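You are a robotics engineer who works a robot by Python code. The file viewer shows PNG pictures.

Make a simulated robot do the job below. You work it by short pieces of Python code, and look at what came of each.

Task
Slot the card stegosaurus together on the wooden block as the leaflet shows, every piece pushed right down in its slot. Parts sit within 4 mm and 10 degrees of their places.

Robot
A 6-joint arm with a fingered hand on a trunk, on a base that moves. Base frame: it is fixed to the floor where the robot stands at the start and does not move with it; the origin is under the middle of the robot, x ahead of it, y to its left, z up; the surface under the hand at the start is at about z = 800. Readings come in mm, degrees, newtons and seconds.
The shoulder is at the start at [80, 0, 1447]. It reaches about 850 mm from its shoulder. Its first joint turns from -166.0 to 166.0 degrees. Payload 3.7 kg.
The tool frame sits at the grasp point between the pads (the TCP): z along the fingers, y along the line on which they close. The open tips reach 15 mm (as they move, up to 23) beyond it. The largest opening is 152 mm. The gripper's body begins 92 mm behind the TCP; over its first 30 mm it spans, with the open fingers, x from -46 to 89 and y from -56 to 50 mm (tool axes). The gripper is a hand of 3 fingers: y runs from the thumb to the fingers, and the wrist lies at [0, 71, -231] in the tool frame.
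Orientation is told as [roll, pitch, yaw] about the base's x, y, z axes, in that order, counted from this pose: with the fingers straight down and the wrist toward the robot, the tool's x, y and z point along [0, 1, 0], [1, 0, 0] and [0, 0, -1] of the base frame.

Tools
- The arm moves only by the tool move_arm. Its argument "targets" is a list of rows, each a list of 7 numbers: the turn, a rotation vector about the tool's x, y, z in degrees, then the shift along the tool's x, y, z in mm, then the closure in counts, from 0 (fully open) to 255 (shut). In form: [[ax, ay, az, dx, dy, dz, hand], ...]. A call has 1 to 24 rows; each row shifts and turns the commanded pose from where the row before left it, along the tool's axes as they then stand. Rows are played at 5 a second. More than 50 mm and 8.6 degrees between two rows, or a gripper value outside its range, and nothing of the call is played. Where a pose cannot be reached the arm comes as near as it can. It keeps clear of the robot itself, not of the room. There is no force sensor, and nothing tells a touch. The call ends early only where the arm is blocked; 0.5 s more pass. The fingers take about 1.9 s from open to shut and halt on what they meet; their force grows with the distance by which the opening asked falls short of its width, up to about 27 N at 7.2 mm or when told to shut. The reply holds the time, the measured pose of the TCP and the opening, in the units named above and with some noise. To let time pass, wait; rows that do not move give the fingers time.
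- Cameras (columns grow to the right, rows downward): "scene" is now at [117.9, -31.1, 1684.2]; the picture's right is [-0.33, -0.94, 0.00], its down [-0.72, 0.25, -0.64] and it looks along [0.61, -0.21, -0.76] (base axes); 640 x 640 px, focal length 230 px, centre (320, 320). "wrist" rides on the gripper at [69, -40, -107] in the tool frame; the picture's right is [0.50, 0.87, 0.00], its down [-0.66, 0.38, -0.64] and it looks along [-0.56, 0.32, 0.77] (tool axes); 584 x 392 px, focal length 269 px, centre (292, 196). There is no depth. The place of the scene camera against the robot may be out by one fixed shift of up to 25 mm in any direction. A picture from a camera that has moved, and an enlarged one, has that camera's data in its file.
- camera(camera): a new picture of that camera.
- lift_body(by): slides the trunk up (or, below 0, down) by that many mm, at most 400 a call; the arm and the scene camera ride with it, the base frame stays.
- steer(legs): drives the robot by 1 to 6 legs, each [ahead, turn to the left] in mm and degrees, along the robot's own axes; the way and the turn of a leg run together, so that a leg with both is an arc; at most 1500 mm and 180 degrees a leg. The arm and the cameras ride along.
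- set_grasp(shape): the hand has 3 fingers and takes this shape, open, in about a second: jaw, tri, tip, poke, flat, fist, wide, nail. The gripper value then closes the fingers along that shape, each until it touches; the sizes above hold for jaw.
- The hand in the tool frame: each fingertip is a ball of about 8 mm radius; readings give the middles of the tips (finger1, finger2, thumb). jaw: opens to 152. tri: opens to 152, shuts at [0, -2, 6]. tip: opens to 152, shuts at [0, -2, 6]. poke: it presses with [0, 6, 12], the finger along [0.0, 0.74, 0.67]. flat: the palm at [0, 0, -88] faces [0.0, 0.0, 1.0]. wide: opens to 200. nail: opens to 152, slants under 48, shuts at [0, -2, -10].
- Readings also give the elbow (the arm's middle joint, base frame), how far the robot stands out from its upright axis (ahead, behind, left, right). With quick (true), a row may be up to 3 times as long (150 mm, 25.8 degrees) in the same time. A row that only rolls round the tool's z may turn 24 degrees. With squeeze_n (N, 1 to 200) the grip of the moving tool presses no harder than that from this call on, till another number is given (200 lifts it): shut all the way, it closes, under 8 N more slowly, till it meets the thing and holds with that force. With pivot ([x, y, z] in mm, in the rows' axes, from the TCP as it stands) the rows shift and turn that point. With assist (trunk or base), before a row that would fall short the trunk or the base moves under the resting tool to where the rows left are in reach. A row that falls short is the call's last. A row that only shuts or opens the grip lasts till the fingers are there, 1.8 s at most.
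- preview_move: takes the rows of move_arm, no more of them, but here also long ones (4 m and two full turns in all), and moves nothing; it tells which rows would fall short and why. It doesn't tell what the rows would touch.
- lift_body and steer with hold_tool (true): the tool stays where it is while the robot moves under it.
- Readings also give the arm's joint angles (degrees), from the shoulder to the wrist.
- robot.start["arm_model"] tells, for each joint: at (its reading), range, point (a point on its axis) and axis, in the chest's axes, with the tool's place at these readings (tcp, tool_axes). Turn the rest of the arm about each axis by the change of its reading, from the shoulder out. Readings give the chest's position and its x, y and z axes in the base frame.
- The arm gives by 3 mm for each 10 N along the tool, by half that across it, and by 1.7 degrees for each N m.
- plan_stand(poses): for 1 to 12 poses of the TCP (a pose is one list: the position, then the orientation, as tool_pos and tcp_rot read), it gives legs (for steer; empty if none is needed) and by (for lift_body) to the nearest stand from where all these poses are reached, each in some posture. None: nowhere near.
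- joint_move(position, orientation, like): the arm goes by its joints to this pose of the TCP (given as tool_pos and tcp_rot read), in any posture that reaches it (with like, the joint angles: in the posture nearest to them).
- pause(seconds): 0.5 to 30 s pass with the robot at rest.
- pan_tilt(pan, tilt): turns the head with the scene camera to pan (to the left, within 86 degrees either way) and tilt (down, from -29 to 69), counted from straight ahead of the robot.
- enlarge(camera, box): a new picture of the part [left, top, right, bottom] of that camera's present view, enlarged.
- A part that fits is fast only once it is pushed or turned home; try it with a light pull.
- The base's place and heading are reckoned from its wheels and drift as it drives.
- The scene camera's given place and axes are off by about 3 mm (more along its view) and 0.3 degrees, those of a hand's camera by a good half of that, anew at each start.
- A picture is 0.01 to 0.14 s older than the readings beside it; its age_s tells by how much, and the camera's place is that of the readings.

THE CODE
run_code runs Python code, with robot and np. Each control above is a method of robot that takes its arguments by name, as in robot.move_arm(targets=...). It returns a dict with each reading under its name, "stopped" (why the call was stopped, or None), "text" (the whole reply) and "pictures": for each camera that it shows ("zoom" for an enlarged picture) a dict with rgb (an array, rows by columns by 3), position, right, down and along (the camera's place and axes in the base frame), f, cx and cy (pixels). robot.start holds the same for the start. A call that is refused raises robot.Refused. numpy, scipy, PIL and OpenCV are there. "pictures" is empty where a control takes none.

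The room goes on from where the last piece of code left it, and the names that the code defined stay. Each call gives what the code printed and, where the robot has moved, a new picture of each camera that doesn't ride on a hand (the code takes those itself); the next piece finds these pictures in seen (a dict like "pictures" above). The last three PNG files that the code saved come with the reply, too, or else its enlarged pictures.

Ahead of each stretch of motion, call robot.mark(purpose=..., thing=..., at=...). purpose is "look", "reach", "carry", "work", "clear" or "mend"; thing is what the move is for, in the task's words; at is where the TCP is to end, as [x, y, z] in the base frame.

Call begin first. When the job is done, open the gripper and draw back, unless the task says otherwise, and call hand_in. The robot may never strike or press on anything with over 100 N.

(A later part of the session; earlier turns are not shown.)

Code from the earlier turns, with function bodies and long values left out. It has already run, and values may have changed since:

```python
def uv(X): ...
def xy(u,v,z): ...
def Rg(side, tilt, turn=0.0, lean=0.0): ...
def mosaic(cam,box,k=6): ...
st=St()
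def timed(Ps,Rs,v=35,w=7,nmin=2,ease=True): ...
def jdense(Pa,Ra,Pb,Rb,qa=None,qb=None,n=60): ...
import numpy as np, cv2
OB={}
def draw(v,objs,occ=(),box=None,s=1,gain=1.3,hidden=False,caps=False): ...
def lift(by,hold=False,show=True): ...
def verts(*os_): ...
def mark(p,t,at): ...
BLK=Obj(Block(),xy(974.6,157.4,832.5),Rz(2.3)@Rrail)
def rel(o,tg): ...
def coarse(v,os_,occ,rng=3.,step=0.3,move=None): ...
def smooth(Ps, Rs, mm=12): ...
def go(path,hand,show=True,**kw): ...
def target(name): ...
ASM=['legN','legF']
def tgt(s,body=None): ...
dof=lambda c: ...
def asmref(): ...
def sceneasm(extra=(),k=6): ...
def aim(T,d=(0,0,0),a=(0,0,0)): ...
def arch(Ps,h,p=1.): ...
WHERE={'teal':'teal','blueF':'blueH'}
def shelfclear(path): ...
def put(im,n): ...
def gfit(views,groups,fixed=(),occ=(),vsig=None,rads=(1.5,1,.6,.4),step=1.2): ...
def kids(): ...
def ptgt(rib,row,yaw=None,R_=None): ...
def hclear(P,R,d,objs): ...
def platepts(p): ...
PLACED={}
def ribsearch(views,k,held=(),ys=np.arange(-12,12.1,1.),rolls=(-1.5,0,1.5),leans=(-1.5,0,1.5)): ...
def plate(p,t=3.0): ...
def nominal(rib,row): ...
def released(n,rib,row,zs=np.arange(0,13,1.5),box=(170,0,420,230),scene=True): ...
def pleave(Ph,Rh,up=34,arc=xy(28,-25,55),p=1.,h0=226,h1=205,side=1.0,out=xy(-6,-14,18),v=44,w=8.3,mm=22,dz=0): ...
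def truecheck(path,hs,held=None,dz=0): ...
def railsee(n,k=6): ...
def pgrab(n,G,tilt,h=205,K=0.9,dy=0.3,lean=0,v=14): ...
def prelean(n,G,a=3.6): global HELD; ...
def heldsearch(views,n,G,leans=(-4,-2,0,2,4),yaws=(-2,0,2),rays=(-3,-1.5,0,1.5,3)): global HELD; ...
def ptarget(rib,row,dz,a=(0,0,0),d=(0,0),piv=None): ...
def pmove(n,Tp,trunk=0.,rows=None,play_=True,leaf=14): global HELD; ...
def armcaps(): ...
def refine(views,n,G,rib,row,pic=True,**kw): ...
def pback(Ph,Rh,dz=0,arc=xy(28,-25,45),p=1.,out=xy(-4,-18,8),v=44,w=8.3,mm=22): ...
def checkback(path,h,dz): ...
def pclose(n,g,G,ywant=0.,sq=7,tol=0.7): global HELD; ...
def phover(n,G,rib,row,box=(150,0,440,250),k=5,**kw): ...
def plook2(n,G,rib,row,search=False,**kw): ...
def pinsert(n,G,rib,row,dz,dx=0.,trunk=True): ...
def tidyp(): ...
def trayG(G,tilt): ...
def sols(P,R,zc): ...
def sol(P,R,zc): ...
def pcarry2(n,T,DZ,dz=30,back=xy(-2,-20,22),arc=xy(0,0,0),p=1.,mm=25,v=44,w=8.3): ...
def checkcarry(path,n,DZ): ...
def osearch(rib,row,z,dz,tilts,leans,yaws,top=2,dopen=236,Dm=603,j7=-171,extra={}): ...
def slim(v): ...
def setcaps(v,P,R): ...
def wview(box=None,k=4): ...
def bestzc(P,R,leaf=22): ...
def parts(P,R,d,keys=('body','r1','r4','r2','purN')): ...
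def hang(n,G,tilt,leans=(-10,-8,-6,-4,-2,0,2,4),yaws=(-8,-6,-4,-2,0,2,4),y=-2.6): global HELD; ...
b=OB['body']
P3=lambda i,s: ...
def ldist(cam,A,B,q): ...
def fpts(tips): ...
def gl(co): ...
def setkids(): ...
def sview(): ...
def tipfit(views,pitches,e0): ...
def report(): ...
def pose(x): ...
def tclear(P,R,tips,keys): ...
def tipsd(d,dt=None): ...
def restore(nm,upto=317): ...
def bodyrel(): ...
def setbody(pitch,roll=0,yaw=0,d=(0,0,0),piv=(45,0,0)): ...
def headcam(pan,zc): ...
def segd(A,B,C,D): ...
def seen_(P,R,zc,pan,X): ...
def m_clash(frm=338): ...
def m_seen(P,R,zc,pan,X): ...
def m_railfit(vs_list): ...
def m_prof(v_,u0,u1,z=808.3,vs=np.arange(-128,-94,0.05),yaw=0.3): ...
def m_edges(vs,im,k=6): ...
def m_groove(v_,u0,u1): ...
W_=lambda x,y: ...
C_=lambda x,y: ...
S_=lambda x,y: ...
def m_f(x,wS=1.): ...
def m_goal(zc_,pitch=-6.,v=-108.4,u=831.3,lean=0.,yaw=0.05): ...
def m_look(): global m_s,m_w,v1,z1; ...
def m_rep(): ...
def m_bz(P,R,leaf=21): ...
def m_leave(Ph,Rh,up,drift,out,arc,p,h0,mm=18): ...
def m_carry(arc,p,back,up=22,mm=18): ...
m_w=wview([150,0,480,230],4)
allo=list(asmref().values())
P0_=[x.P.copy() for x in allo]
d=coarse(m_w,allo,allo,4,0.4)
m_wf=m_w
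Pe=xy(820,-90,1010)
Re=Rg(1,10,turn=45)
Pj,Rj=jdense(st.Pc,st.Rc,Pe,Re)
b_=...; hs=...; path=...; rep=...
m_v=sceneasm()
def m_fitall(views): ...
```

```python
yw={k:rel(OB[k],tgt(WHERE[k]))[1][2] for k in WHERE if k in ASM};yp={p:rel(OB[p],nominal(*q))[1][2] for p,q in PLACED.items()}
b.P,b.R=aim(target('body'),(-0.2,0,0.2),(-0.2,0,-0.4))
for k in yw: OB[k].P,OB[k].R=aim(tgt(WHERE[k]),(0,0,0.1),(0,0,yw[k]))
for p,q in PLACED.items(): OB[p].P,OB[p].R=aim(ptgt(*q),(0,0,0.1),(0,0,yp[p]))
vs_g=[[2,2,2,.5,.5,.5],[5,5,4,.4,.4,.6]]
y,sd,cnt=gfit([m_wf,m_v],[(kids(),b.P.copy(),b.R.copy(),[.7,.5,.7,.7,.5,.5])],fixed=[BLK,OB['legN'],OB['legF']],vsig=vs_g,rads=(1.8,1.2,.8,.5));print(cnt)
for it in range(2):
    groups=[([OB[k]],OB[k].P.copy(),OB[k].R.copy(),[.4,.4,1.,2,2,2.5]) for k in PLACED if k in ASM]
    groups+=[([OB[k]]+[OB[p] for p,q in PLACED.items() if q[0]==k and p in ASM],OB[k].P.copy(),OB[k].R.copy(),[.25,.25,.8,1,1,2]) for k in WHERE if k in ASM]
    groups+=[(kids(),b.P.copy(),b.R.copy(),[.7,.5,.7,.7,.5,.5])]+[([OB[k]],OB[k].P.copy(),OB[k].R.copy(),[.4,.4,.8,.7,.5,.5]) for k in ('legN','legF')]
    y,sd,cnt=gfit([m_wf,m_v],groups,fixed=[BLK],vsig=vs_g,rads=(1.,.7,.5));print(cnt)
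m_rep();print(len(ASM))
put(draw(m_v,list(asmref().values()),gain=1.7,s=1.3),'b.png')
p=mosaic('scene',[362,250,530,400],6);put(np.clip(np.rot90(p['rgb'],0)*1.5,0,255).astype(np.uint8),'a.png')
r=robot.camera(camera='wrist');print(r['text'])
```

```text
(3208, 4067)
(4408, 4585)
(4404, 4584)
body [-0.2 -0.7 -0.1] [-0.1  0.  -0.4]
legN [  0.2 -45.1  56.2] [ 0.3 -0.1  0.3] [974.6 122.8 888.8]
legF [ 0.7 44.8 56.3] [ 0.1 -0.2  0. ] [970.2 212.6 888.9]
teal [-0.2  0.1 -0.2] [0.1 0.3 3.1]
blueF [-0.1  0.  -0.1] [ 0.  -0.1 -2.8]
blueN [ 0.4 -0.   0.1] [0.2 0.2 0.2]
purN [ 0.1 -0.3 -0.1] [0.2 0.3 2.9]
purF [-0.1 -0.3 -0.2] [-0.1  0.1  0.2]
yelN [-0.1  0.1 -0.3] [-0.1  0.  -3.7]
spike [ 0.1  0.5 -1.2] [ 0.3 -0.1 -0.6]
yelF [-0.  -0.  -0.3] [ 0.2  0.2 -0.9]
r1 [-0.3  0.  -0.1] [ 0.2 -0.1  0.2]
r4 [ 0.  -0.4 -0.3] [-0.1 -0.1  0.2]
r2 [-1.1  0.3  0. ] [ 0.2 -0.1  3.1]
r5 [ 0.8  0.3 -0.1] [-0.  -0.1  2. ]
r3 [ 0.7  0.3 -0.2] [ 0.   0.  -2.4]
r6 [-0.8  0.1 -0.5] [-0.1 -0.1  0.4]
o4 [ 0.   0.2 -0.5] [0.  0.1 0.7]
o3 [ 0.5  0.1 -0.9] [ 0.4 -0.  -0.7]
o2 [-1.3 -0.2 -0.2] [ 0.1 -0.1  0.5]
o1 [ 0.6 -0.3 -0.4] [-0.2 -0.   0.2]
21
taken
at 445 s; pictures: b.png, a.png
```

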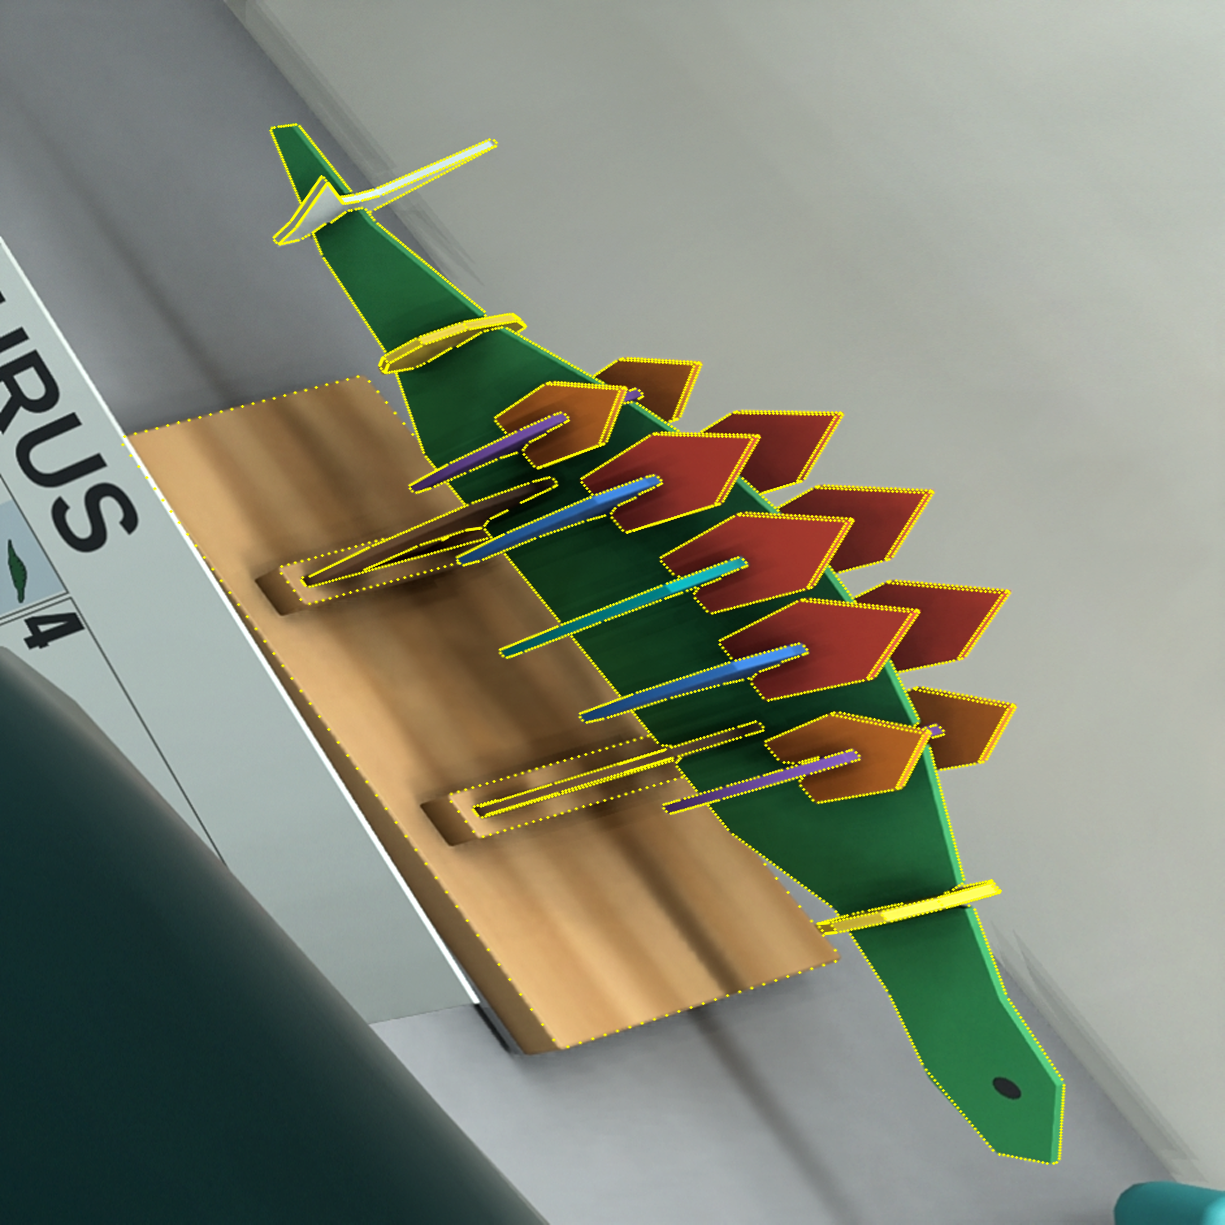

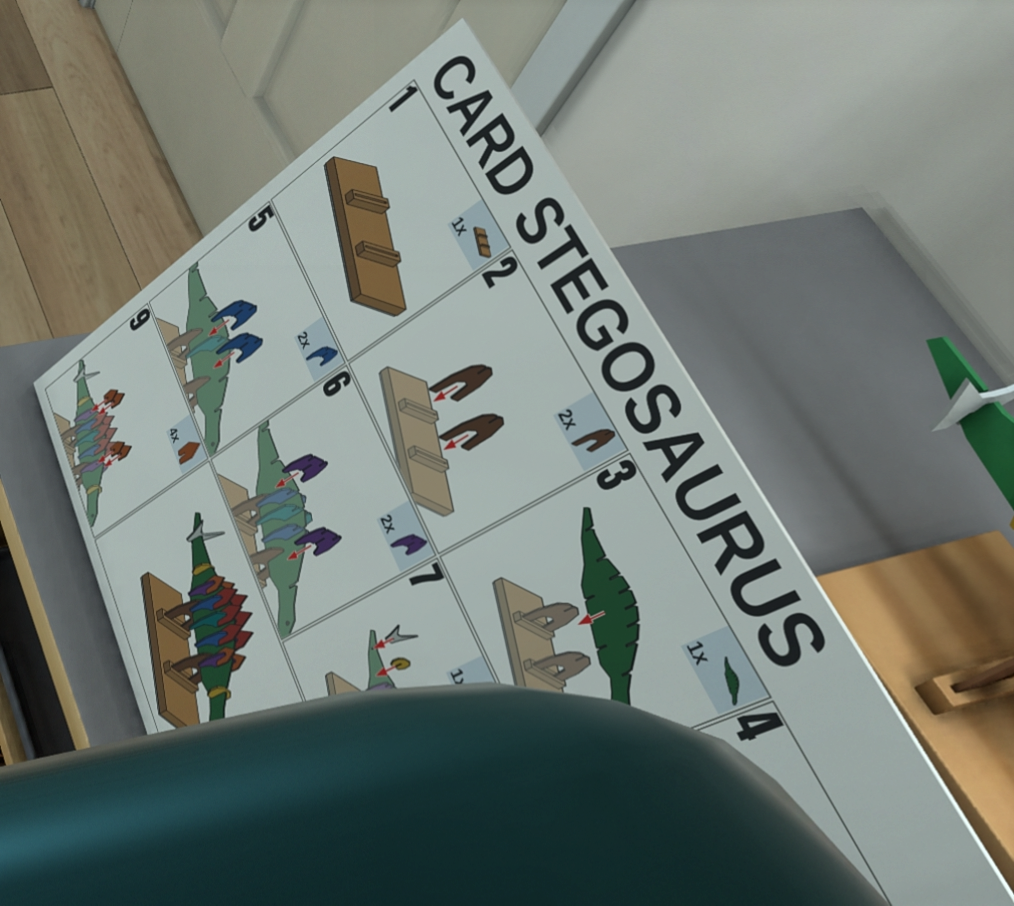

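```python
r=robot.camera(camera='wrist');put(cv2.resize(np.clip(r['pictures']['wrist']['rgb']*1.4,0,255).astype(np.uint8),None,fx=2,fy=2,interpolation=cv2.INTER_CUBIC),'a.png')
print(round(min(np.linalg.norm(verts(OB[k])-st.P,axis=1).min() for k in ASM)))
```

```text
216
at 445 s; pictures: a.png
```

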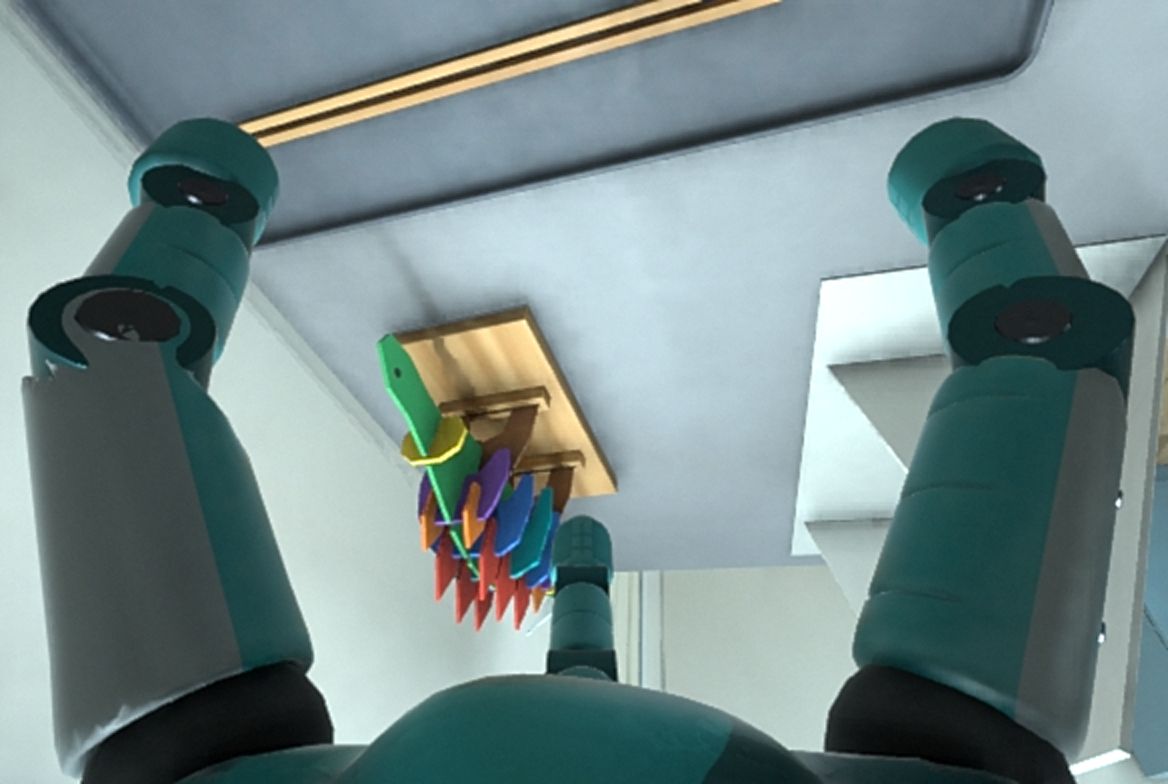

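Request:
hand_in()

```text
Handed in.
```

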